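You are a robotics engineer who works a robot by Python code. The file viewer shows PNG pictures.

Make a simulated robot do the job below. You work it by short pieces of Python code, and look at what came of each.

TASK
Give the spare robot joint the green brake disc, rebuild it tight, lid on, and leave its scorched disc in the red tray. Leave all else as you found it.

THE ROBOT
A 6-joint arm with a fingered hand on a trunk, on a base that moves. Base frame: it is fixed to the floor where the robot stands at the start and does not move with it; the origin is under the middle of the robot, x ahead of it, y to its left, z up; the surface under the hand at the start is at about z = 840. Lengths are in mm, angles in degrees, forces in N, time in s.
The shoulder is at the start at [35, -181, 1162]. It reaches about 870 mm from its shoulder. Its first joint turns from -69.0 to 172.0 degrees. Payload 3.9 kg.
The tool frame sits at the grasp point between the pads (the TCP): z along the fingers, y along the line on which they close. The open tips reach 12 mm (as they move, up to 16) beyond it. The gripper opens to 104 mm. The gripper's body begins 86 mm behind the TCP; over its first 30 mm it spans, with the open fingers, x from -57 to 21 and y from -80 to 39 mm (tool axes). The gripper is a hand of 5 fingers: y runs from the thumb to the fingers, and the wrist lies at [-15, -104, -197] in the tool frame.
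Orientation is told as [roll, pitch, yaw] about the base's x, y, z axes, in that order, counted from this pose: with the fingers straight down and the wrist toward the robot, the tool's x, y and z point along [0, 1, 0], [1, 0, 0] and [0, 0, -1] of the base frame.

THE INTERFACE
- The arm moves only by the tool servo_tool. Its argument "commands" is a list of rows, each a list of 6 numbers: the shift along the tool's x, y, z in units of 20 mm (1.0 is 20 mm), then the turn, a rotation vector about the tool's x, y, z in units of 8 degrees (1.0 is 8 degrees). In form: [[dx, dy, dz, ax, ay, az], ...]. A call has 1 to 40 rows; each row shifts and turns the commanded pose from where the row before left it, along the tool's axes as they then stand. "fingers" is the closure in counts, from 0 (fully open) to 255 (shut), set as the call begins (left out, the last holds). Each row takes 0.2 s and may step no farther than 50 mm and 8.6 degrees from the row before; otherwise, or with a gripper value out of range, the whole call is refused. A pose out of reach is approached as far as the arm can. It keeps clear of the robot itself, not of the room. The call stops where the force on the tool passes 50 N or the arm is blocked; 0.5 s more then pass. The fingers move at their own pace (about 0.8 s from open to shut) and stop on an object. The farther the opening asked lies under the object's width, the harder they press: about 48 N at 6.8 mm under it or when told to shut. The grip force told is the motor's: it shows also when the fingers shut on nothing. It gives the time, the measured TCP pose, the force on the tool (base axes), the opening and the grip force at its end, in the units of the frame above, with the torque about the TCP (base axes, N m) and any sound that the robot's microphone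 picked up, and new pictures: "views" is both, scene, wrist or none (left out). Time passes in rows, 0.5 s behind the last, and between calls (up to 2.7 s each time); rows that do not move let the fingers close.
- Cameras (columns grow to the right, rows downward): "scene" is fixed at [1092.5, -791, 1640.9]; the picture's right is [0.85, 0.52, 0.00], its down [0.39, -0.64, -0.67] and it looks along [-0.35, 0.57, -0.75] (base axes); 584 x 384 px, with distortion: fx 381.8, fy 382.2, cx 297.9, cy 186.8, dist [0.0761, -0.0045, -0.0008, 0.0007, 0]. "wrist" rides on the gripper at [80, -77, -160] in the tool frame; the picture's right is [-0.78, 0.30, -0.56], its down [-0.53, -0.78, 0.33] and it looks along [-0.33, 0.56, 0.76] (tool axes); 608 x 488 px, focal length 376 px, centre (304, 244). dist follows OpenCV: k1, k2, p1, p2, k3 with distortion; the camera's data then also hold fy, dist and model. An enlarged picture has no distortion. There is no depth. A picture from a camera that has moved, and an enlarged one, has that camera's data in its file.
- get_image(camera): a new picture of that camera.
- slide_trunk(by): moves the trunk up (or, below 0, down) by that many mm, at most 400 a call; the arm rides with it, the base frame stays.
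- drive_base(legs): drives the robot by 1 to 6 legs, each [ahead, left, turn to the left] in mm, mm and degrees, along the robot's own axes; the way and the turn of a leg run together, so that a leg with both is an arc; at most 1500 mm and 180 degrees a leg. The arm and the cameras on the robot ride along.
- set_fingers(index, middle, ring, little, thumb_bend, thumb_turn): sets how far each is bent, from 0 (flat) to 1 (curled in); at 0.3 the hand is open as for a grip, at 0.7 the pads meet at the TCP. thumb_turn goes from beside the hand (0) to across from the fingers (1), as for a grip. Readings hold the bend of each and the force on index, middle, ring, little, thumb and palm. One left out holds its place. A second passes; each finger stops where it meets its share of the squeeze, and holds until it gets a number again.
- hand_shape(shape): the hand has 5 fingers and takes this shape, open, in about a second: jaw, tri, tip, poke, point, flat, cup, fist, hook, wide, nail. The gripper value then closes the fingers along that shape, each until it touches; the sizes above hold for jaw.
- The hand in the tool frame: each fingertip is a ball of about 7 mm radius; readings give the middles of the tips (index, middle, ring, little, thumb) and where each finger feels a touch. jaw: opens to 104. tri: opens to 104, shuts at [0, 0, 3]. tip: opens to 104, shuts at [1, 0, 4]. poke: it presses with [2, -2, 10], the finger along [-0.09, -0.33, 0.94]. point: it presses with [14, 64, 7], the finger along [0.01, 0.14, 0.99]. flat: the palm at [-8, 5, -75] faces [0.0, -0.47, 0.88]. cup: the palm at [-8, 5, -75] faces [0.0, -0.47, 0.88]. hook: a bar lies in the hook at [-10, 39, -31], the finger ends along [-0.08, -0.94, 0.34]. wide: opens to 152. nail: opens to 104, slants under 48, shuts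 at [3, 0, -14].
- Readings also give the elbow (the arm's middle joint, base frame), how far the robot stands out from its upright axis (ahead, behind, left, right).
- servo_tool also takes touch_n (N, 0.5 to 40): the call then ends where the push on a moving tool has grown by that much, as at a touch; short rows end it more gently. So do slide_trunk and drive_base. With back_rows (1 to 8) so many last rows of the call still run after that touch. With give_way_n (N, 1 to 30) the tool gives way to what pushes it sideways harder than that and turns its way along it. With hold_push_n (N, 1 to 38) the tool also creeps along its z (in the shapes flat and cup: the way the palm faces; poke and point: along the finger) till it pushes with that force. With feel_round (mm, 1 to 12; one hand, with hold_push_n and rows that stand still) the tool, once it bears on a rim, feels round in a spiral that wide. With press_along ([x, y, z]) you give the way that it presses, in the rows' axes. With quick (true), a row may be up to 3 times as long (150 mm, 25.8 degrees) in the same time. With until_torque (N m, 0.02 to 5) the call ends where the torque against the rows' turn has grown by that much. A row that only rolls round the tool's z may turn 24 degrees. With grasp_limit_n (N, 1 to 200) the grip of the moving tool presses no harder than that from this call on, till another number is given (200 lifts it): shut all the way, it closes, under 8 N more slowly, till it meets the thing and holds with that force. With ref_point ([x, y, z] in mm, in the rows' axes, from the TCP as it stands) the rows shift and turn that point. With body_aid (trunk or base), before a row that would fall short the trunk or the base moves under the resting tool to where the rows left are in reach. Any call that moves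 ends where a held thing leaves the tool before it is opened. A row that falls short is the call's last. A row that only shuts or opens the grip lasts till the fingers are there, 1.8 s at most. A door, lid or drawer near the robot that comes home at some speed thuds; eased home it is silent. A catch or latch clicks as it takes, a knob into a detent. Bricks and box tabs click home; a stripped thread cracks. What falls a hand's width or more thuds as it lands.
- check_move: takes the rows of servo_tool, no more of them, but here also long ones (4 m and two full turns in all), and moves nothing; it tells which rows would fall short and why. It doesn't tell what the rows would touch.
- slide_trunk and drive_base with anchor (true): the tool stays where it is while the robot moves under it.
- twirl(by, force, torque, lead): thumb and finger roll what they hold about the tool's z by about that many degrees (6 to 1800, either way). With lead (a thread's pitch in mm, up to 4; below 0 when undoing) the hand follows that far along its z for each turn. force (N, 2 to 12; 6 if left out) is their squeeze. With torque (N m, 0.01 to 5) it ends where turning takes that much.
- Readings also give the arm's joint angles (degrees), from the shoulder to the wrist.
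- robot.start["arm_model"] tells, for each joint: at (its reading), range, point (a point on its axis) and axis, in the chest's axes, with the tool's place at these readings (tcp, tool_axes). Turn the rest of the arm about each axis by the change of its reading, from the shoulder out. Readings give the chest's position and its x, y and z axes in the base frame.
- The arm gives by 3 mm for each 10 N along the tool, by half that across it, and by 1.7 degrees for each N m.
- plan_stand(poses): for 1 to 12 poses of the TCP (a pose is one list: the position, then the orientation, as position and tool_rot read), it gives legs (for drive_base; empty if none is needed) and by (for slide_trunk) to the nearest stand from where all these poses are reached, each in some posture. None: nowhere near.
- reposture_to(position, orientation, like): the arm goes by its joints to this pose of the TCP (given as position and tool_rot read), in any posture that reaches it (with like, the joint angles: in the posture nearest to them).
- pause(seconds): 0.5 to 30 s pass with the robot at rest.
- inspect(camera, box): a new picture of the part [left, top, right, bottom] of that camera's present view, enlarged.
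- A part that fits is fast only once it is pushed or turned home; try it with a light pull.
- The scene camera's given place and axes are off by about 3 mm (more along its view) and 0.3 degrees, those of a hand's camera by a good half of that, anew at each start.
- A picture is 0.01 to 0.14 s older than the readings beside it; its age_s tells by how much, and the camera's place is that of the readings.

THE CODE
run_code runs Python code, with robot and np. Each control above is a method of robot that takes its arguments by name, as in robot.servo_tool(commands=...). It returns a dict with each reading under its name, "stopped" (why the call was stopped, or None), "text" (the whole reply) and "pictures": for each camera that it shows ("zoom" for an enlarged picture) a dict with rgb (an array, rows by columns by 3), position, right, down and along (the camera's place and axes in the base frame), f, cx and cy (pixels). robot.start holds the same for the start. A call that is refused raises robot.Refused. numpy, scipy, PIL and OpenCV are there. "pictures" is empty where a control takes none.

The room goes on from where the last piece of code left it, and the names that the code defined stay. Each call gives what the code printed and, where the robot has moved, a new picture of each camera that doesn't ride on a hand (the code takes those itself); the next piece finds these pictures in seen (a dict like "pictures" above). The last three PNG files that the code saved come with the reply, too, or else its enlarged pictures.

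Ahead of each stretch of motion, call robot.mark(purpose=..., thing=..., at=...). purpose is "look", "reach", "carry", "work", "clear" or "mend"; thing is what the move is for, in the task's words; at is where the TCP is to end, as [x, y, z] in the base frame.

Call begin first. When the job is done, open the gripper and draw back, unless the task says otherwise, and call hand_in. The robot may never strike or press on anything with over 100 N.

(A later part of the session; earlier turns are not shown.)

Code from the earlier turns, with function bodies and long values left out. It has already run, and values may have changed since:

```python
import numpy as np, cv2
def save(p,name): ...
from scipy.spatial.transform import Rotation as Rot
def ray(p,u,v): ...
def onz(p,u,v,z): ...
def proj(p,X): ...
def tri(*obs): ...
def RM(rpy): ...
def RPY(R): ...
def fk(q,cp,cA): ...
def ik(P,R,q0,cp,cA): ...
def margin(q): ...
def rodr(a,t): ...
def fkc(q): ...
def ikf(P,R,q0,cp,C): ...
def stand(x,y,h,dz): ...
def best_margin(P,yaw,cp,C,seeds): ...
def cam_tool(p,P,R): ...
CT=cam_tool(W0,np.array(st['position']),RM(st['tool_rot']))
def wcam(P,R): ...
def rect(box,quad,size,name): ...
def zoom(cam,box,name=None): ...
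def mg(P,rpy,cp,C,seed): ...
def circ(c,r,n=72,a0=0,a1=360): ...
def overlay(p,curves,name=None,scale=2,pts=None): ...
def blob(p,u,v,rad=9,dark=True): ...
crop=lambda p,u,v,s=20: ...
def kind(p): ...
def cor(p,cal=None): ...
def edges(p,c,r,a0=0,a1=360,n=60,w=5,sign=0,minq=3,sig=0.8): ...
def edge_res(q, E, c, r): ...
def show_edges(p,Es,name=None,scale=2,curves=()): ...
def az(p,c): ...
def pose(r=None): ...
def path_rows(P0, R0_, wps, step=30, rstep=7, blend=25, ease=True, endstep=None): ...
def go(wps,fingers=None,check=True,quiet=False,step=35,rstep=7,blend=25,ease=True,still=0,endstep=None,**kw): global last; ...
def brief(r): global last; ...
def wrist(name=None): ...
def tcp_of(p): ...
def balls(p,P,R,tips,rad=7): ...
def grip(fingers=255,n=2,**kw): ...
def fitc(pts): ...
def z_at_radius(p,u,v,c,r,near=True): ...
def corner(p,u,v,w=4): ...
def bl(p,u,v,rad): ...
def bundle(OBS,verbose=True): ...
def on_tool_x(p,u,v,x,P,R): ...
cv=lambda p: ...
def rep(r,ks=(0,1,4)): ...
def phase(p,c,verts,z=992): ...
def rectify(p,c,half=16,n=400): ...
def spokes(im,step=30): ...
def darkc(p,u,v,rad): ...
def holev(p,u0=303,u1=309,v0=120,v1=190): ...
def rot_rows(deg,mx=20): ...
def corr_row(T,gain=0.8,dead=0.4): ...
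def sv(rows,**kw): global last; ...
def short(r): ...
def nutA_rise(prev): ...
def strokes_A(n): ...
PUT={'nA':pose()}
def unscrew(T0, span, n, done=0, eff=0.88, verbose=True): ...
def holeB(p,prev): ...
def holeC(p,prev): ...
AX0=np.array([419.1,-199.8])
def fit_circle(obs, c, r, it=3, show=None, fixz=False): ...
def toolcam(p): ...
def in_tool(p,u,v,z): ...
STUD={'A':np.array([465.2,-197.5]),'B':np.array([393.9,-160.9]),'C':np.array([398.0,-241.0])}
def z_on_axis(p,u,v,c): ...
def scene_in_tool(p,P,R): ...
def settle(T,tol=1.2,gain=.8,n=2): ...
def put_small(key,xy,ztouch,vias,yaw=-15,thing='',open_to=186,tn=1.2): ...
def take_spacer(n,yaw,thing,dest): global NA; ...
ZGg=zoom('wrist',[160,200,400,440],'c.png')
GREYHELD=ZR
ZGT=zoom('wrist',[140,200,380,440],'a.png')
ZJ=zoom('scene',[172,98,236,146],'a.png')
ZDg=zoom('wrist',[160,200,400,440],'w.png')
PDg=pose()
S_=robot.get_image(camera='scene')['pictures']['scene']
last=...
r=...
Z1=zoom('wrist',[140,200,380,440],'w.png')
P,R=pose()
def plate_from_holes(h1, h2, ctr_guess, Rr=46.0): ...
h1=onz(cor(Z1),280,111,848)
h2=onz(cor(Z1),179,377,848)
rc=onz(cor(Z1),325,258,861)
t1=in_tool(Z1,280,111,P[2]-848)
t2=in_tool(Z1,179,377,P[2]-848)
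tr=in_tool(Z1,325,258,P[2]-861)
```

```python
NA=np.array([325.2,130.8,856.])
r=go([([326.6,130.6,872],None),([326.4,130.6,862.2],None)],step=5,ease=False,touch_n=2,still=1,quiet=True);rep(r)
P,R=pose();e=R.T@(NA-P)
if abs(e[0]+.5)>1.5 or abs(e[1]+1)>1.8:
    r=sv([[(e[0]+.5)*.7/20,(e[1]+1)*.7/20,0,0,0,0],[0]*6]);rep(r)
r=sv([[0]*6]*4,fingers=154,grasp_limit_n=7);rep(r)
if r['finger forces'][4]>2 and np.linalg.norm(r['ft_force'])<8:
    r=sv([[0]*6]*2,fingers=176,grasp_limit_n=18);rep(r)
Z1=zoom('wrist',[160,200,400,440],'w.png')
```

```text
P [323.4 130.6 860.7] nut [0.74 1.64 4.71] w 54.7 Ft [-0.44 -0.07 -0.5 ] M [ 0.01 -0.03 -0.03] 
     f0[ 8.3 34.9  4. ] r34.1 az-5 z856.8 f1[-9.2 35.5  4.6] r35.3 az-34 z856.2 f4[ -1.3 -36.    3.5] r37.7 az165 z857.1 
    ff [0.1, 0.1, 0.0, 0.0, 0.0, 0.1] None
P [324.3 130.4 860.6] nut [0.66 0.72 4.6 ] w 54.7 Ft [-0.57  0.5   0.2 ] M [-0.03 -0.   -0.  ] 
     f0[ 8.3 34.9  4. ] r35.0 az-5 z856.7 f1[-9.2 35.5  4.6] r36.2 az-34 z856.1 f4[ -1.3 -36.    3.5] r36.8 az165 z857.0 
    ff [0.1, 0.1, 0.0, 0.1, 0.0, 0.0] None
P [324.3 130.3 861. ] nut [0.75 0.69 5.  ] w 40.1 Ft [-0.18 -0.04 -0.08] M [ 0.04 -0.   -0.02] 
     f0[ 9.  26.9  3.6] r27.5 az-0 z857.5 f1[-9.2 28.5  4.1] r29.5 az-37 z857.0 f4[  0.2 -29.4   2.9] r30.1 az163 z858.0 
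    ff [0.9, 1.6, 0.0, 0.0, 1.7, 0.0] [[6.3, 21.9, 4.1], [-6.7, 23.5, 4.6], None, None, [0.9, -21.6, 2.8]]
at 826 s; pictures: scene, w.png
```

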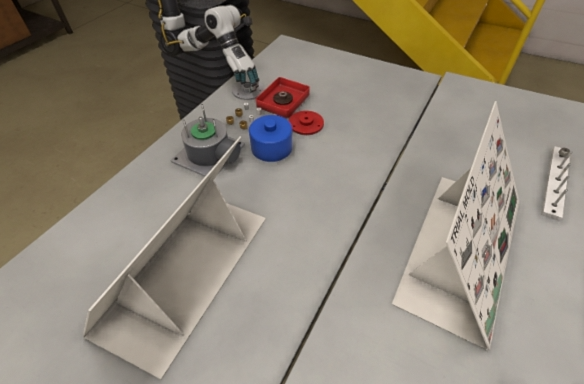

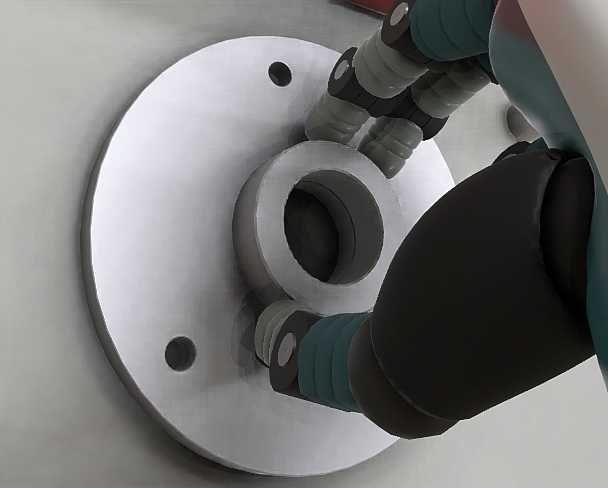

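```python
r=sv([[0]*6]*2,fingers=176,grasp_limit_n=18);rep(r)
if r['finger forces'][4]>8:
    robot.mark(purpose='carry',thing='grey plate',at=[419.5,-199.8,953.5])
    r=go([([325,130,915],None),([345,95,960],[0,0,-21]),([410,-70,1020],[0,0,-30]),([419.6,-200,1026],[0,0,-34.5]),([419.6,-200,1011],None)],blend=25,still=1,quiet=True);print(short(r))
    NA=np.r_[AX0[:2],984.];rep(r)
    Z1=zoom('wrist',[160,200,400,440],'w.png'); ZS=zoom('scene',[172,88,236,136],'a.png')
```

```text
P [324.4 130.4 860.8] nut [0.62 0.62 4.8 ] w 36.2 Ft [-0.39  0.22 -0.31] M [-0.02  0.02 -0.01] 
     f0[ 8.3 25.5  4.2] r26.0 az-1 z856.7 f1[-9.6 26.4  4.6] r27.7 az-39 z856.3 f4[  0.1 -26.8   2.7] r27.4 az163 z858.0 
    ff [7.8, 8.9, 0.0, 0.1, 16.9, 0.0] [[7.3, 21.7, 4.3], [-7.8, 22.2, 3.6], None, None, [-0.6, -22.1, 2.4]]
P [ 417.7 -202.3 1010.6] yaw -35 w 35.4 F [ 0.5  0.3 -2.1] Mz 0.01 ff 7.8 17.3 
P [ 417.7 -202.3 1010.6] nut [ 2.81 -0.22 26.61] w 35.4 Ft [0.53 0.24 2.1 ] M [ 0.04 -0.01 -0.01] 
     f0[ 9.1 25.5  3.9] r26.5 az-21 z1006.7 f1[-9.2 26.3  3.3] r29.2 az-59 z1007.2 f4[  0.1 -26.8   2.7] r26.7 az151 z1007.9 
    ff [7.8, 10.5, 0.2, 0.0, 17.3, 0.0] [[6.7, 20.8, 4.5], [-7.3, 21.3, 3.7], None, None, [-0.3, -21.7, 2.6]]
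at 832 s; pictures: scene, w.png, a.png
```

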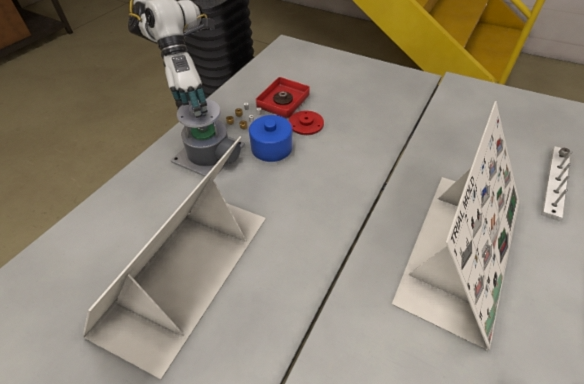

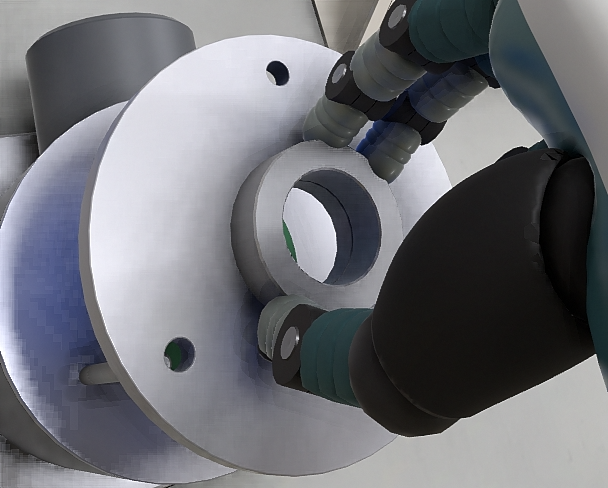

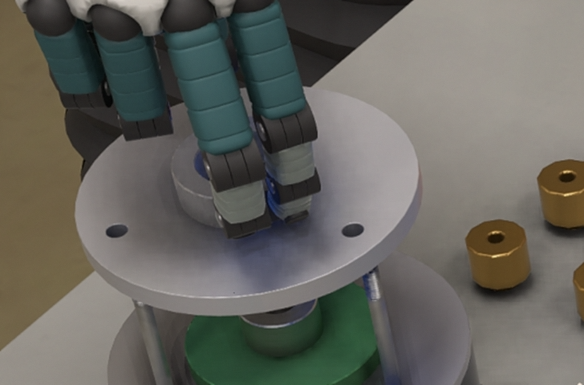

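```python
P,R=pose();print(last['tool_rot'])
tA=in_tool(Z1,277.5,73,12.8);tB=in_tool(Z1,179.5,354.5,12.8)
print('holes tool',tA,tB,plate_from_holes(tA,tB,np.zeros(3)))
print('holes world',P+R@tA,P+R@tB,STUD)
print('scene holes',onz(cor(ZS),353,230,P[2]-12.8),onz(cor(ZS),116,231,P[2]-12.8))
print('scene studs',onz(cor(ZJ),366,174,984.4),onz(cor(ZJ),130,179,984.4),onz(cor(ZJ),276,53,984.4))
# reference: seated picture
print('ref holes',in_tool(ZGg,274,73,14.3),in_tool(ZGg,180,357,14.3),'ref studs',in_tool(ZGg,366,8,954.3-984.4),in_tool(ZGg,277,343,954.3-984.4))
tc=toolcam(Z1)
A_=R.T@(np.r_[AX0[:2],923]-P)
overlay(tc,[circ(A_,63,144),circ(R.T@(np.r_[STUD['B'],923]-P),3,16),circ(tA,4,24),circ(tB,4,24)],'w.png',2);
```

```text
[0.1, 0.1, -34.6]
holes tool [25.62 37.58 12.8 ] [ 19.24 -41.33  12.8 ] (array([-0.35, -0.03]), np.float64(79.16494767001421), [55.4, -64.6])
holes world [ 463.17 -202.52  997.78] [ 394.6  -162.96  997.91] {'A': array([ 465.2, -197.5]), 'B': array([ 393.9, -160.9]), 'C': array([ 398., -241.])}
scene holes [ 466.49 -202.74  997.8 ] [ 399.26 -244.41  997.8 ]
scene studs [ 465.28 -198.1   984.4 ] [ 398.96 -241.73  984.4 ] [ 394.34 -161.69  984.4 ]
ref holes [26.1  37.93 14.3 ] [ 18.38 -41.44  14.3 ] ref studs [ 25.36  38.5  -30.1 ] [ 17.39 -41.42 -30.1 ]
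at 832 s; pictures: w.png
```

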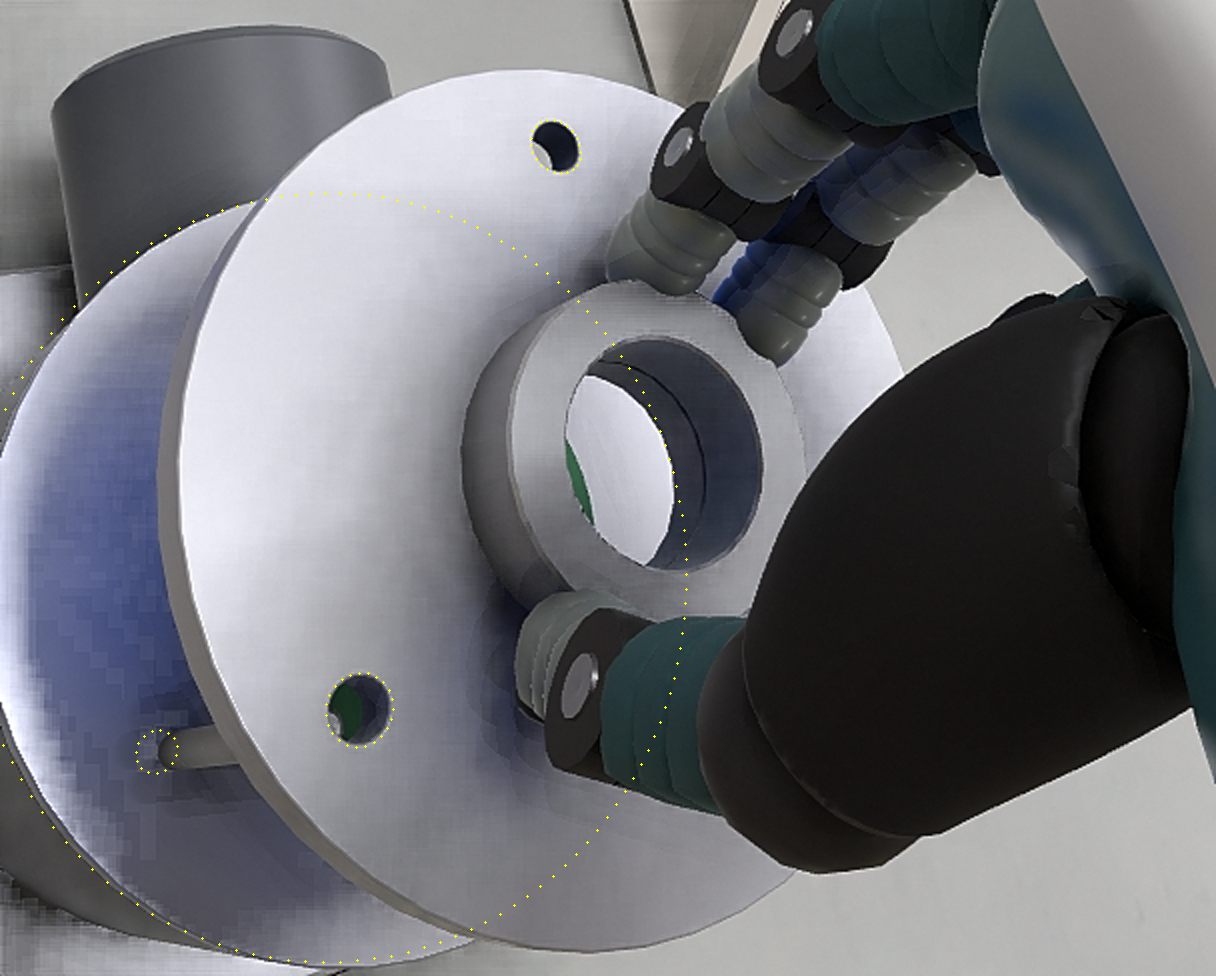

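```python
def tcraw(p):
    q=dict(p);q.update(position=CT['position'],right=CT['right'],down=CT['down'],along=CT['along']);return q
def picpose(p):
    A=np.array([p['right'],p['down'],p['along']]).T;B=np.array([CT['right'],CT['down'],CT['along']]).T
    R=A@B.T;return np.array(p['position'])-R@np.array(CT['position']),R
print(picpose(Z1)[0],P)
Z2=zoom('wrist',[130,200,400,470]);print(picpose(Z2)[0])
A_=R.T@(np.r_[AX0[:2],923]-P);print(A_)
tc=toolcam(Z2)
overlay(tc,[circ(A_,63,144),circ(R.T@(np.r_[STUD['B'],923]-P),3,16)],'w.png',2);
for zz,(pic,PP) in enumerate([(ZDg,PDg)]):
    Pp,Rp=picpose(pic);print(Pp,PP[0])
    overlay(toolcam(pic),[circ(Rp.T@(np.r_[AX0[:2],923]-Pp),63,144)]+[circ(Rp.T@(np.r_[STUD[n],z_]-Pp),3,16) for n in 'AB' for z_ in (923,984.4)],'a.png',2)
```

```text
[ 418.92 -200.65 1010.02] [ 417.7 -202.3 1010.6]
[ 418.92 -200.65 1010.02]
[ 2.7  -0.11 87.61]
[ 419.87 -201.31  944.5 ] [ 420.2 -201.5  944.2]
at 832 s; pictures: w.png, a.png
```

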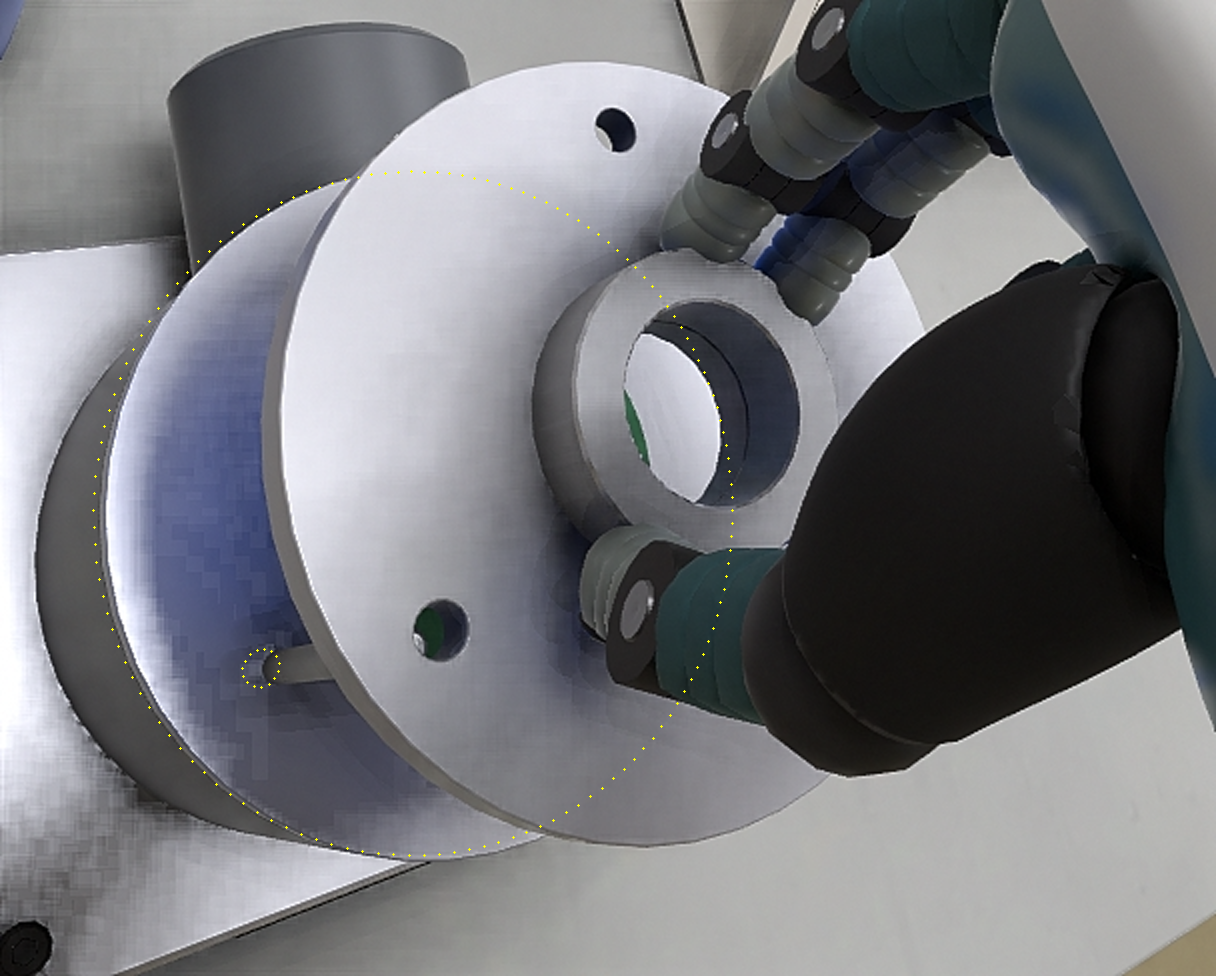

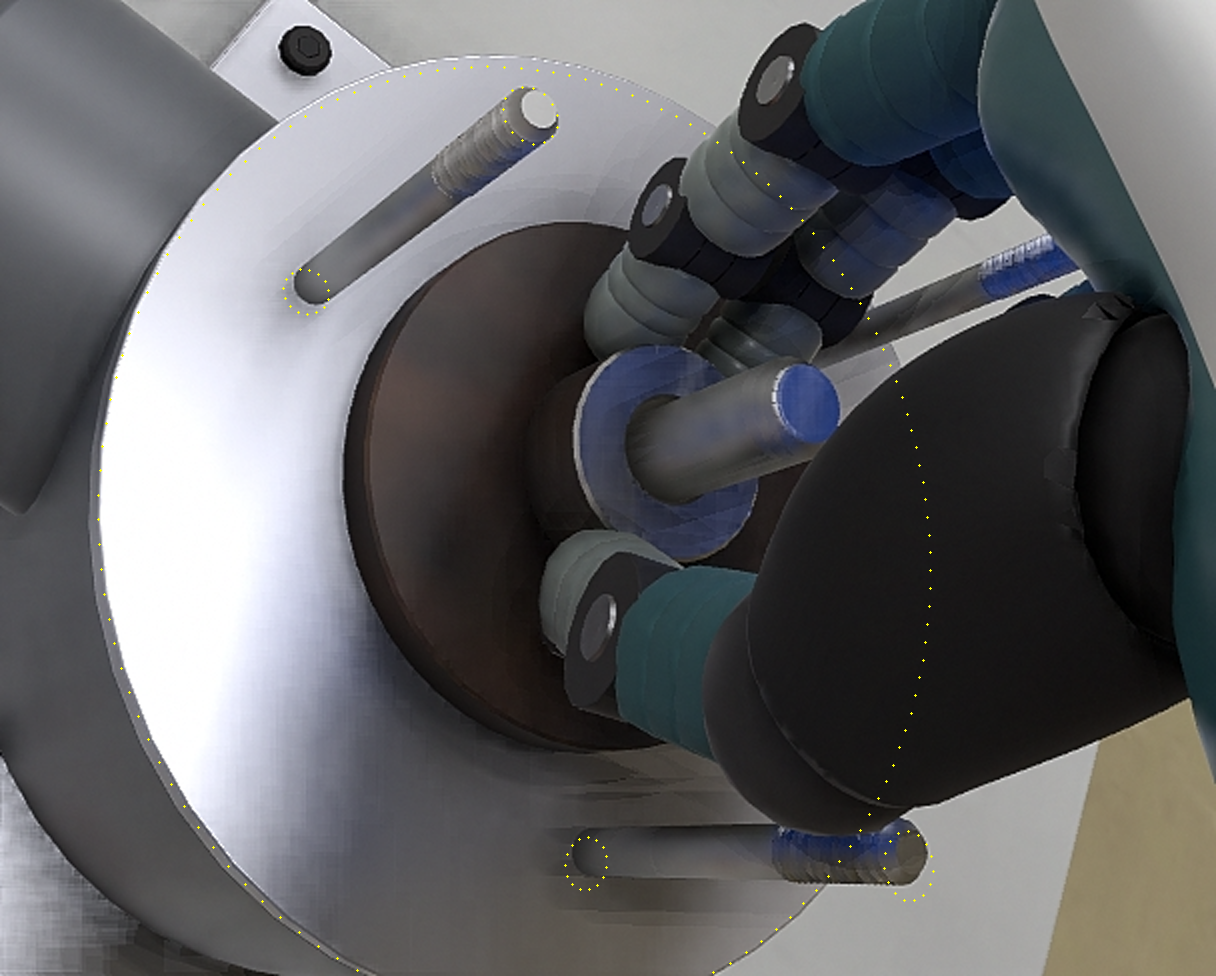

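```python
_pose_old=pose
def now():
    p=robot.get_image(camera='wrist')['pictures']['wrist'];return picpose(p)
def pose(r=None):
    return _pose_old(r) if r is not None else now()
def short(r):
    P,R=_pose_old(r);return 'P %s yaw %.1f w %.1f F %s M %s ff %.1f %.1f %.1f %s'%(P,r['tool_rot'][2],r['grip_width'],np.array(r['ft_force']),np.array(r['moment']),r['finger forces'][0],r['finger forces'][1],r['finger forces'][4],(r['stopped'] or '')[:60])
def wrow(d,dyaw=0,R=None):
    R=pose()[1] if R is None else R
    return [float(a) for a in np.r_[R.T@np.array(d,float)/20,0,0,-dyaw/8]]
P,R=pose();print(P,R)
r=sv([wrow([0.3,1.4,-2],2.4,R),[0,0,1/20,0,0,0],[0]*6]);print(short(r));print(pose()[0])
r=sv([[0,0,1.2/20,0,0,0]]*9,touch_n=3);print(short(r));print(pose()[0])
Z1=zoom('wrist',[160,200,400,440],'w.png'); ZS=zoom('scene',[172,88,236,136],'a.png')
```

```text
[ 418.92 -200.65 1010.02] [[ 0.57  0.82 -0.  ]
 [ 0.82 -0.57  0.  ]
 [ 0.   -0.   -1.  ]]
P [ 419.2 -200.1 1007. ] yaw -32.2 w 35.4 F [-0.7 -0.6 -3.2] M [-0.05  0.02 -0.02] ff 7.9 10.8 17.3 
[ 419.95 -198.82 1007.37]
P [ 418.9 -200.6  998.1] yaw -32.2 w 35.4 F [ 0.2 -0.7 -1.7] M [-0.02  0.02  0.02] ff 8.3 10.6 17.4 
[ 418.67 -197.78  997.74]
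at 834 s; pictures: scene, w.png, a.png
```

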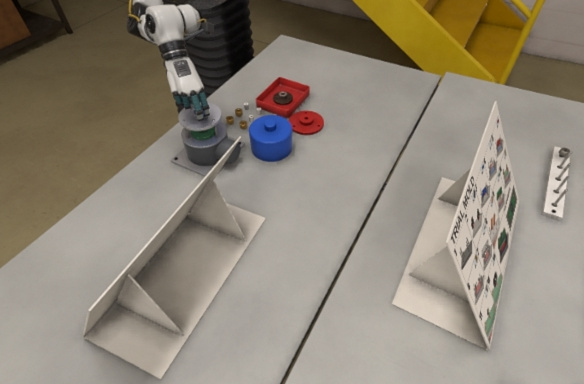

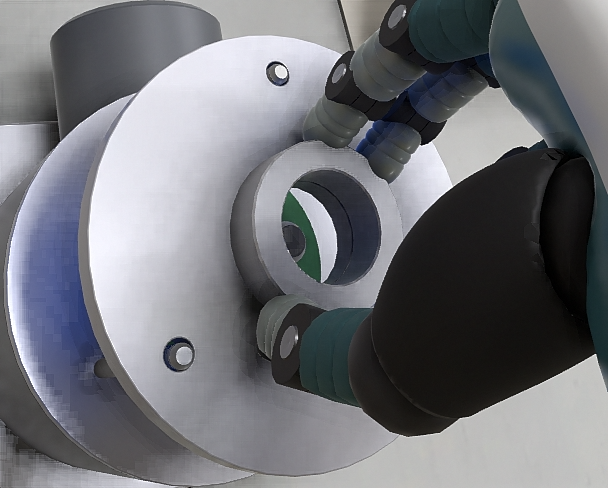

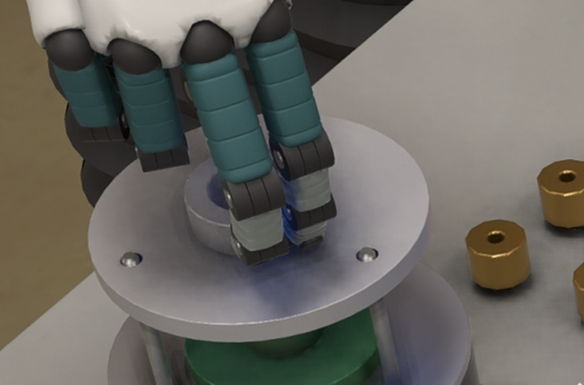

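```python
pose=_pose_old
r=sv([[0,0,4/20,0,0,0]]*10+[[0,0,2/20,0,0,0]]*4,touch_n=5);print(short(r));print(now()[0])
Z1=zoom('wrist',[160,200,400,440],'w.png'); ZS=zoom('scene',[172,98,236,146],'a.png')
```

```text
P [ 420.  -199.7  955.2] yaw -32.2 w 36.1 F [ 0.9 -1.4  0.1] M [ 0.02 -0.04  0.05] ff 8.5 11.8 17.2 stopped in row 14: the force on the tool changed by as much 
[ 418.98 -197.99  954.37]
at 838 s; pictures: scene, w.png, a.png
```

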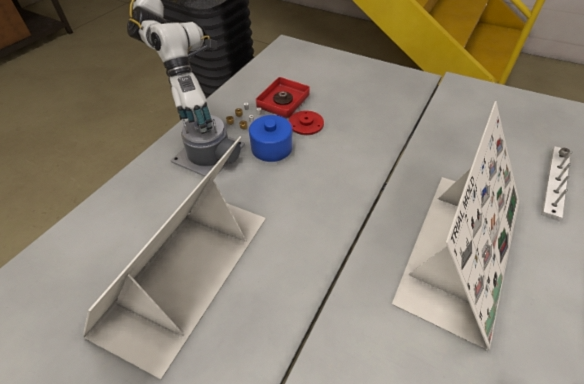

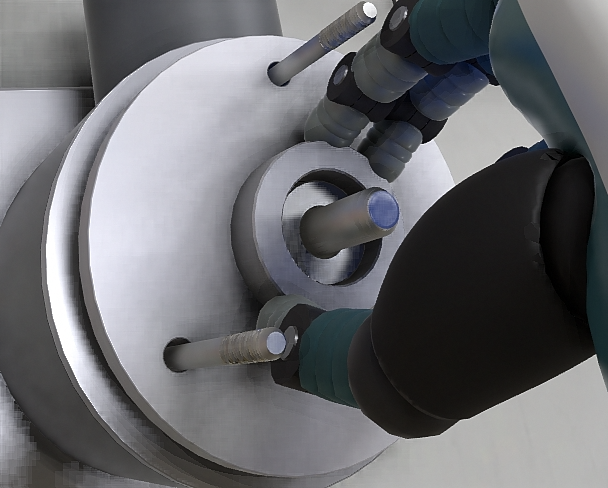

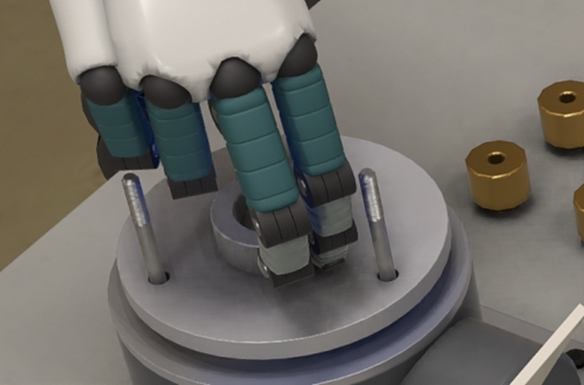

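```python
EST=[np.array([419.4,-199.3,954.8]),RM([0,0,-32.2])]
def blend_est(P,R,k,kr=None):
    kr=k if kr is None else kr
    EST[0]=EST[0]+k*(np.array(P)-EST[0]);EST[1]=EST[1]@Rot.from_rotvec(kr*Rot.from_matrix(EST[1].T@R).as_rotvec()).as_matrix()
def integ(P,R,rows,sub=1):
    out=[(P,R)]
    for w in rows:
        w=np.array(w,float)
        for s in range(1,sub+1):
            out.append((P+R@w[:3]*20*s/sub,R@Rot.from_rotvec(np.radians(w[3:]*8*s/sub)).as_matrix()))
        P,R=out[-1]
    return out
def sv(rows,**kw):
    global last
    last=robot.servo_tool(commands=[[float(a) for a in w] for w in rows],**kw)
    Pm,Rm=_pose_old(last);tr=integ(EST[0],EST[1],rows,10)
    L=sum(np.linalg.norm(w[:3])*20 for w in np.array(rows,float))
    if last['stopped'] or any(k in kw for k in('hold_push_n','give_way_n')):
        d=[np.linalg.norm(P-Pm)+40*np.linalg.norm(Rot.from_matrix(R.T@Rm).as_rotvec()) for P,R in tr]
        EST[0],EST[1]=tr[int(np.argmin(d))]
        if 'hold_push_n' in kw: EST[0]=np.r_[EST[0][:2],Pm[2]]
    else: EST[0],EST[1]=tr[-1]
    e=np.linalg.norm(Pm-EST[0])
    if e>6: print('EST off by',Pm-EST[0])
    blend_est(Pm,Rm,1 if e>6 else (0.45 if L>100 else 0.15),0.2 if np.degrees(np.linalg.norm(Rot.from_matrix(EST[1].T@Rm).as_rotvec()))<1.5 else 1)
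    return last
def pose(r=None):
    return _pose_old(r) if r is not None else (EST[0].copy(),EST[1].copy())
def go(wps,fingers=None,check=True,quiet=True,step=35,rstep=7,blend=25,ease=True,still=0,endstep=None,**kw):
    P,R=pose();rows=path_rows(P,R,wps,step,rstep,blend,ease,endstep)+[[0]*6]*still
    if check:
        c=robot.check_move(commands=rows)
        if 'every row is in reach' not in c['text']:
            print('CHECK',c['text']);raise RuntimeError('not in reach')
    if fingers is not None: kw['fingers']=int(fingers)
    r=sv(rows,**kw);print(short(r),'| est',EST[0])
    return r
def wz(box=[160,200,400,440],name=None,k=0.25):
    p=zoom('wrist',box,name);P,R=picpose(p);blend_est(P,R,k,0.1);return p
V=lambda yaw:[0,0,yaw]
robot.mark(purpose='clear',thing='grey plate',at=[419.4,-199.5,1008])
sv([[0]*6]*2,fingers=124)
r=go([([419.4,-199.4,1008],V(-32.2))],step=15,ease=False)
robot.mark(purpose='reach',thing='first white spacer',at=[439.2,-4.5,857])
r=robot.hand_shape(shape='tip');last=r;print(short(r))
r=go([([421,-170,1018],V(-30)),([432,-60,985],V(-18)),([439.2,-4.5,915],V(-15)),([439.2,-4.5,884],None)],fingers=186,blend=30,still=1)
Z1=wz([200,240,380,400],'w.png');print(picpose(Z1)[0],EST[0]); ZS=zoom('scene',[172,98,236,146],'a.png')
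```

```text
P [ 418.8 -198.4 1008.9] yaw -32.2 w 54.3 F [0.3 0.  0.9] M [-0.01 -0.02 -0.03] ff 0.0 0.1 0.0  | est [ 419.31 -199.25 1008.13]
P [ 418.8 -198.5 1008.6] yaw -32.2 w 92.9 F [-0.1 -0.1  0.6] M [ 0.02 -0.01  0.02] ff 0.1 0.1 0.0 
P [437.9  -4.8 883.3] yaw -15.2 w 26.5 F [-0.3  0.7  0.2] M [-0.04 -0.02  0.  ] ff 0.0 0.0 0.0  | est [438.62  -4.64 883.68]
[437.82  -5.57 882.89] [438.42  -4.87 883.49]
at 844 s; pictures: scene, w.png, a.png
```

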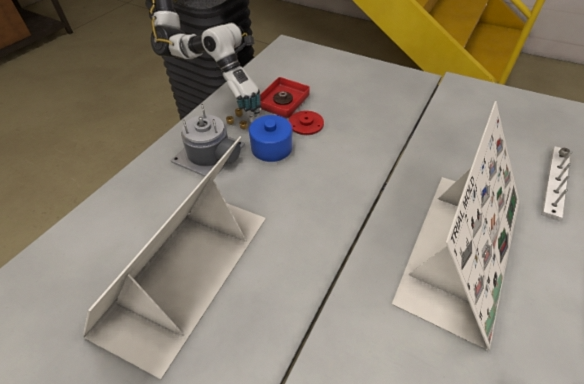

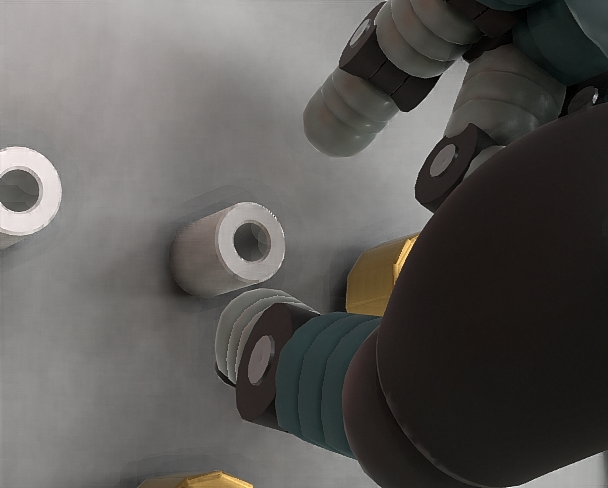

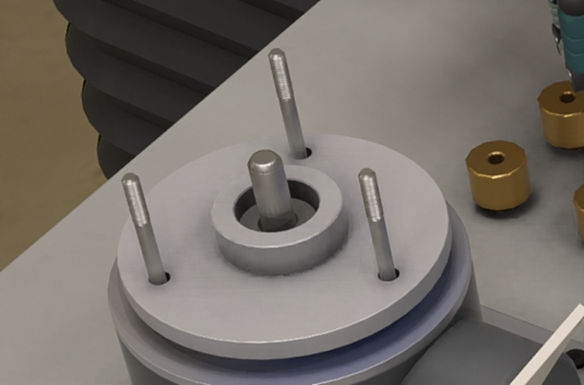

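```python
print(last['fingertips'])
P,R=pose()
t=in_tool(Z1,251.5,242,P[2]-859.8);print(t,P+R@t,'next',P+R@in_tool(Z1,18,191,P[2]-859.8))
def pick_small(t,zg,close,lim,want=(0.6,-0.4),nstill=5):
    global NA
    P,R=pose();T=P+R@np.array([t[0]-want[0],t[1]-want[1],0]);NA=np.r_[(P+R@t)[:2],zg]
    yaw=last['tool_rot'][2]
    r=go([([T[0],T[1],zg+16],None),([T[0],T[1],zg],None)],step=6,ease=False,blend=3,touch_n=2)
    if r['stopped']: return None
    r=sv([[0]*6]*nstill,fingers=close,grasp_limit_n=lim);print(short(r),r['fingertips'][0],r['fingertips'][4],r.get('touch'))
    return r
r=pick_small(t,857.3,230,6)
SG=wz([200,240,380,400],'w.png')
```

```text
[[-0.8, 21.1, 4.2], [-8.2, -3.8, -47.0], [-24.5, -6.9, -55.9], [-37.4, -8.4, -61.1], [0.2, -22.4, 3.4]]
[-0.95  0.01 23.69] [438.18  -5.79 859.8 ] next [436.89  38.77 859.8 ]
P [440.2  -4.7 856.9] yaw -15.2 w 26.7 F [ 0.5 -0.1 -0.4] M [ 0.   -0.02  0.02] ff 0.1 0.0 0.1  | est [438.68  -6.21 857.24]
P [440.1  -4.8 856.9] yaw -15.2 w 10.6 F [ 0.5  0.9 -0.6] M [-0.02  0.01 -0.02] ff 4.4 0.0 4.4  [0.5, 12.5, 4.1] [0.0, -13.2, 2.9] [[0.6, 6.4, 4.0], None, None, None, [0.6, -7.5, 3.0]]
at 848 s; pictures: scene, w.png
```

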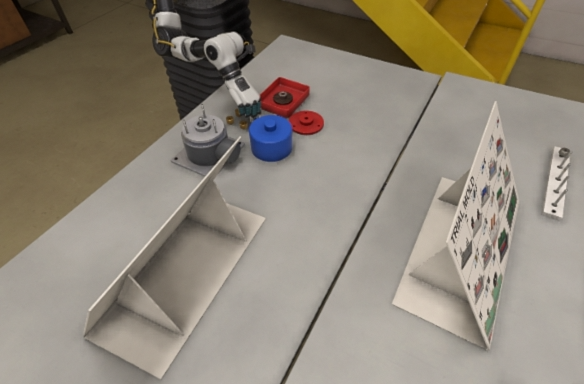

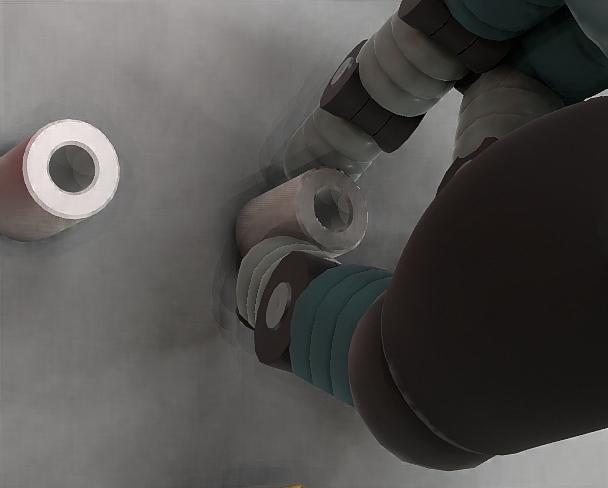

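```python
S=STUD['A']
robot.mark(purpose='carry',thing='first white spacer',at=[float(S[0]),float(S[1]),958])
P,R=pose()
r=go([([P[0],P[1],905],None),([450,-100,1012],V(-40)),([S[0],S[1],1032],V(-65)),([S[0],S[1],1019],None)],blend=30,still=1)
Z1=wz([200,240,380,400],'w.png');print(picpose(Z1)[0],EST[0]); ZS=zoom('scene',[196,96,228,120],'a.png')
```

```text
P [ 467.3 -196.4 1021.9] yaw -65.2 w 11.7 F [ 0.2  0.  -0.3] M [0.02 0.02 0.01] ff 4.3 0.0 4.3  | est [ 466.14 -197.   1020.3 ]
[ 467.18 -196.18 1023.35] [ 466.4  -196.8  1021.07]
at 851 s; pictures: scene, w.png, a.png
```

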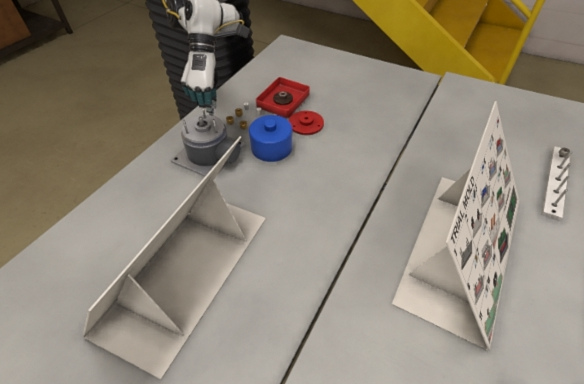

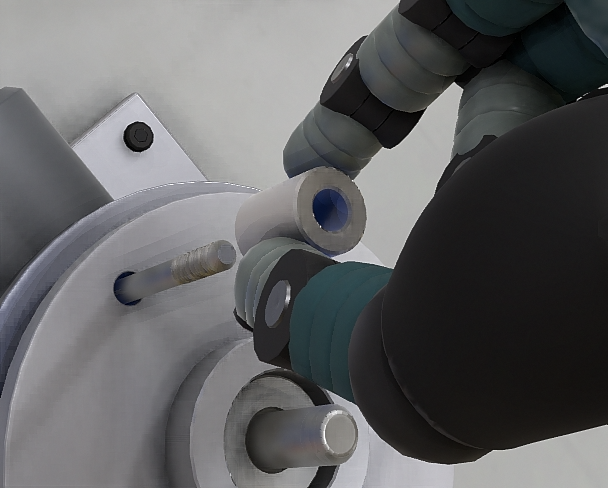

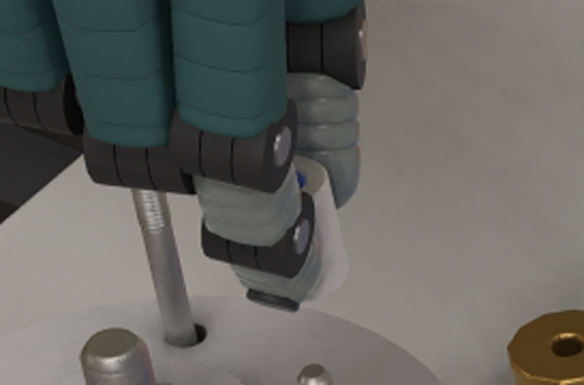

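```python
P,R=pose();zt=1021.8
sp=in_tool(Z1,331,210,-2.7);st=in_tool(Z1,227,254,zt-984.6);sb=in_tool(Z1,128,288,zt-940);sh=in_tool(Z1,342,434,zt-974)
print(sp,st,sb,sh,np.linalg.norm((sh-st)[:2]),'by pose',R.T@(np.r_[STUD['A'],P[2]]-P))
overlay(toolcam(Z1),[circ(sp,7.25,30),circ(sp+[0,0,20],7.25,30),circ([sp[0],sp[1],zt-984.6],2.5,16)],'w.png',2);
# scene: lateral check
def lat(p,uv,xy):
    o,d=ray(cor(p),*uv);n=np.array([d[1],-d[0]]);n/=np.linalg.norm(n);return float(n@(o[:2]-np.array(xy))),n
print(lat(ZS,(314,370),STUD['A']),lat(ZS,(349,272),STUD['A']),lat(ZS,(332,183),STUD['A']))
```

```text
[-1.01  0.69 -2.7 ] [-2.85  1.13 37.2 ] [-1.94  0.78 81.8 ] [-45.67 -16.13  47.8 ] 46.16462725988798 by pose [-1.39  0.13 -0.  ]
(-0.016918276112011986, array([0.69, 0.73])) (9.010921699997684, array([0.7 , 0.72])) (9.056504002563901, array([0.7 , 0.72]))
at 851 s; pictures: w.png
```

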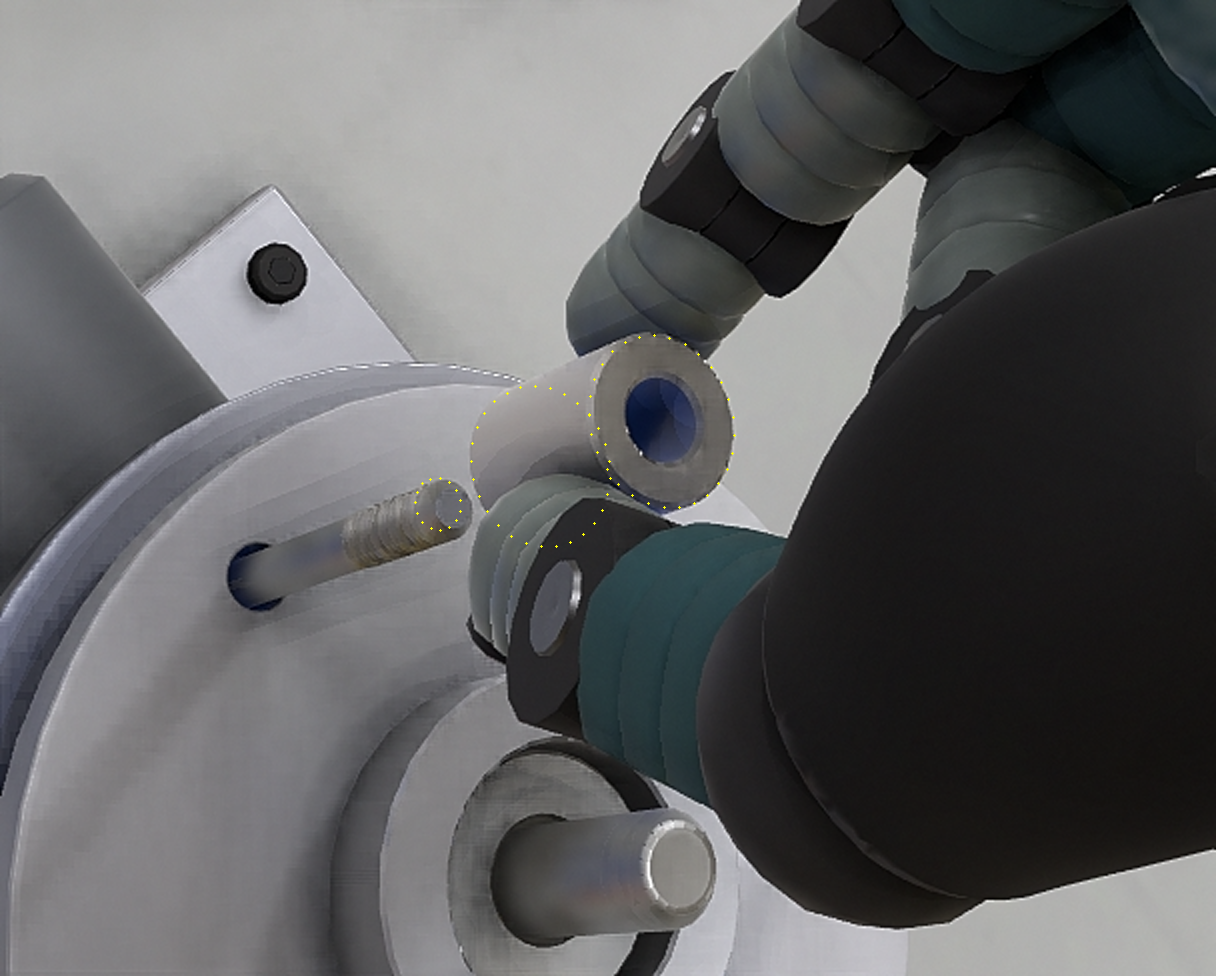

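```python
EST[0][2]=1021.7
def insert(dx,dy,zfree,zslow,zend,tn=2.5,tn2=3):
    P,R=pose();T=P+R@np.array([dx,dy,0])
    r=go([([T[0],T[1],(P[2]+zfree)/2],None),([T[0],T[1],zfree],None)],step=6,ease=False,blend=3,check=False)
    r=go([([T[0],T[1],zslow],None)],step=1.5,ease=False,touch_n=tn,check=False)
    if r['stopped']: return r
    if zend is not None: r=go([([T[0],T[1],zend+6],None),([T[0],T[1],zend],None)],step=4,ease=False,touch_n=tn2,check=False)
    return r
r=insert(-1.8,0.45,1005,994,955.5)
Z1=wz([200,240,380,400],'w.png'); ZS=zoom('scene',[186,104,234,140],'a.png')
```

```text
P [ 464.7 -198.9 1002.3] yaw -65.1 w 10.8 F [ 0.6 -0.6  0. ] M [-0.01 -0.01  0.  ] ff 1.5 0.1 1.3  | est [ 464.92 -198.1  1004.6 ]
P [ 465.2 -197.1  991.6] yaw -65.2 w 9.9 F [-0.7  0.1  0.5] M [-0.02 -0.01  0.  ] ff 1.9 0.0 2.0  | est [ 465.   -197.83  993.64]
P [ 463.8 -198.9  954. ] yaw -65.2 w 11.1 F [-0.3  0.7  2.4] M [-0.01  0.    0.04] ff 2.1 0.0 2.5  | est [ 464.79 -198.1   955.27]
at 856 s; pictures: scene, w.png, a.png
```

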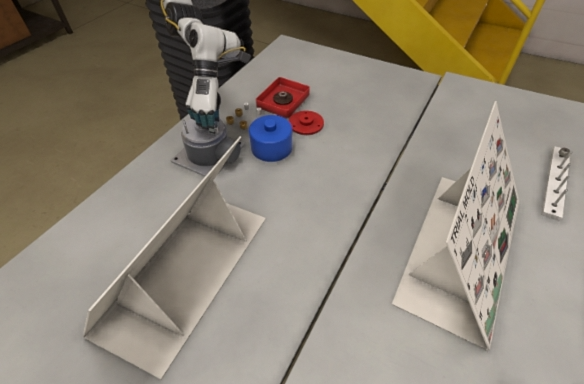

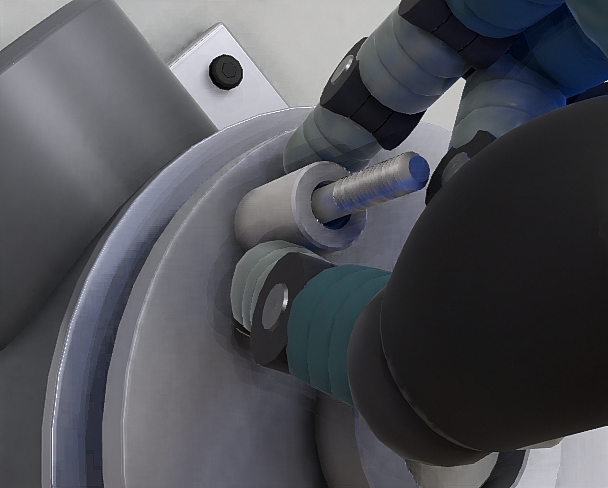

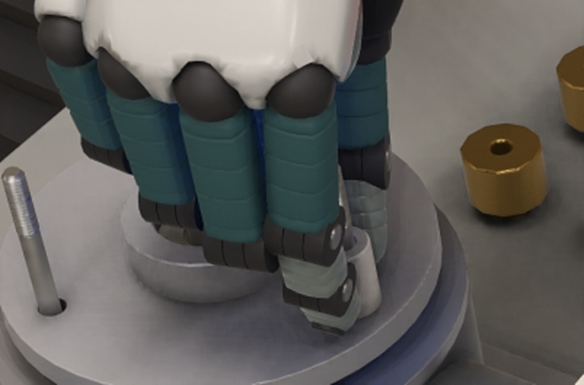

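```python
def leave_and_hover(thing0,thing1,xy,zh=884,zg=857,fing=186,fing2=None,yaw=-15,zup=1003,openrows=2):
    P,R=pose();y0=last['tool_rot'][2]
    robot.mark(purpose='clear',thing=thing0,at=[float(P[0]),float(P[1]),zup])
    sv([[0]*6]*openrows,fingers=fing)
    go([([P[0],P[1],zup],None)],step=14,ease=False,check=False)
    robot.mark(purpose='reach',thing=thing1,at=[float(xy[0]),float(xy[1]),zg])
    x1=max(P[0],400)
    go([([x1,P[1]+15,1020],V(y0+(yaw-y0)*.15)),([max((x1+xy[0])/2,405),-75,1008],V(y0+(yaw-y0)*.65)),([xy[0],xy[1],915],V(yaw)),([xy[0],xy[1],zh],None)],blend=30,still=1,fingers=fing2 or fing)
    p=wz([200,240,380,400],'w.png');print(picpose(p)[0],EST[0]);return p
Z1=leave_and_hover('first white spacer','second white spacer',(436.9,38.3))
ZS=zoom('scene',[172,98,236,146],'a.png')
```

```text
P [ 462.6 -197.6 1003.1] yaw -65.2 w 31.0 F [-0.4  0.1 -1. ] M [0.   0.01 0.01] ff 0.1 0.1 0.1  | est [ 464.24 -198.22 1003.01]
P [437.   37.7 883.2] yaw -15.0 w 31.0 F [ 0.3  0.3 -0.3] M [0.03 0.03 0.  ] ff 0.0 0.0 0.0  | est [436.94  38.03 883.64]
[437.19  38.78 883.45] [437.01  38.22 883.59]
at 862 s; pictures: scene, w.png, a.png
```

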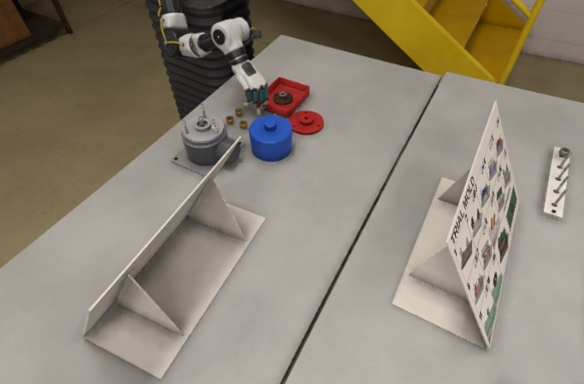

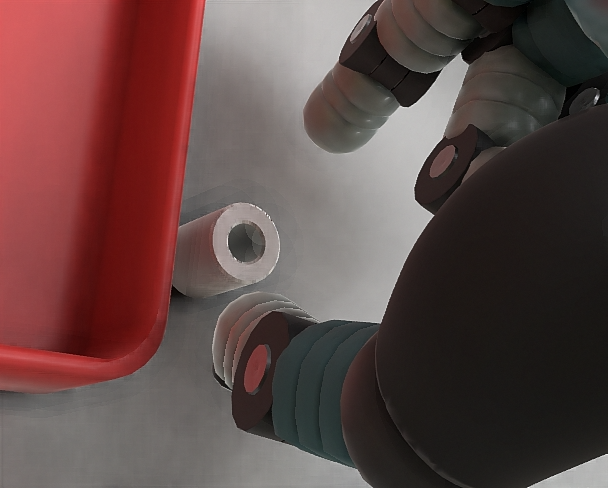

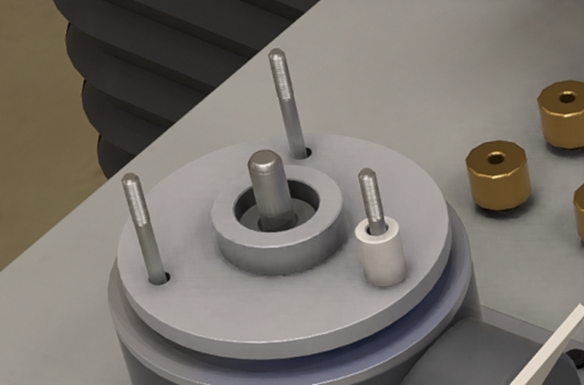

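```python
P,R=pose()
t=in_tool(Z1,246.5,243,P[2]-859.8);print(t,P+R@t)
def carry_to(n,yaw,thing,zend,zh=1019,box=None):
    S=STUD[n]
    robot.mark(purpose='carry',thing=thing,at=[float(S[0]),float(S[1]),zend])
    P,R=pose()
    r=go([([P[0],P[1],905],None),([max((P[0]+S[0])/2,408),-80,1012],V(-15+(yaw+15)*.5)),([S[0]+1,S[1]+3,zh+13],V(yaw)),([S[0],S[1],zh],None)],blend=30,still=1)
    p=wz([200,240,380,400],'w.png');print(picpose(p)[0],EST[0])
    uv=proj(cor(S_),np.array([[S[0],S[1],995.]]))[0]
    return p,zoom('scene',[uv[0]-16,uv[1]-12,uv[0]+16,uv[1]+12],'a.png')
r=pick_small(t,857.3,230,6,want=(0.3,-0.2))
if r and min(r['finger forces'][0],r['finger forces'][4])>2:
    SG=wz([200,240,380,400],'b.png')
    Z1,ZS=carry_to('B',0,'second white spacer',957)
```

```text
[-0.13 -0.6  23.79] [436.37  38.25 859.8 ]
P [435.5  37.2 856.3] yaw -15.0 w 31.0 F [0.2 0.8 0.6] M [-0.02  0.02 -0.01] ff 0.1 0.1 0.0  | est [436.35  37.8  857.15]
P [435.3  37.1 856.6] yaw -15.0 w 11.1 F [-0.3  0.6  0.8] M [-0.01 -0.01 -0.01] ff 4.8 0.0 4.7  [1.4, 11.8, 4.1] [0.3, -12.2, 3.4] [[0.5, 7.7, 3.8], None, None, None, [0.1, -7.1, 2.9]]
P [ 392.7 -161.9 1018.9] yaw 0.0 w 11.7 F [-0.3  0.   0.2] M [-0.02 -0.02  0.01] ff 2.3 0.1 2.3  | est [ 393.36 -161.35 1018.95]
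[ 392.31 -160.56 1017.82] [ 393.1  -161.15 1018.67]
at 869 s; pictures: scene, b.png, w.png, a.png
```

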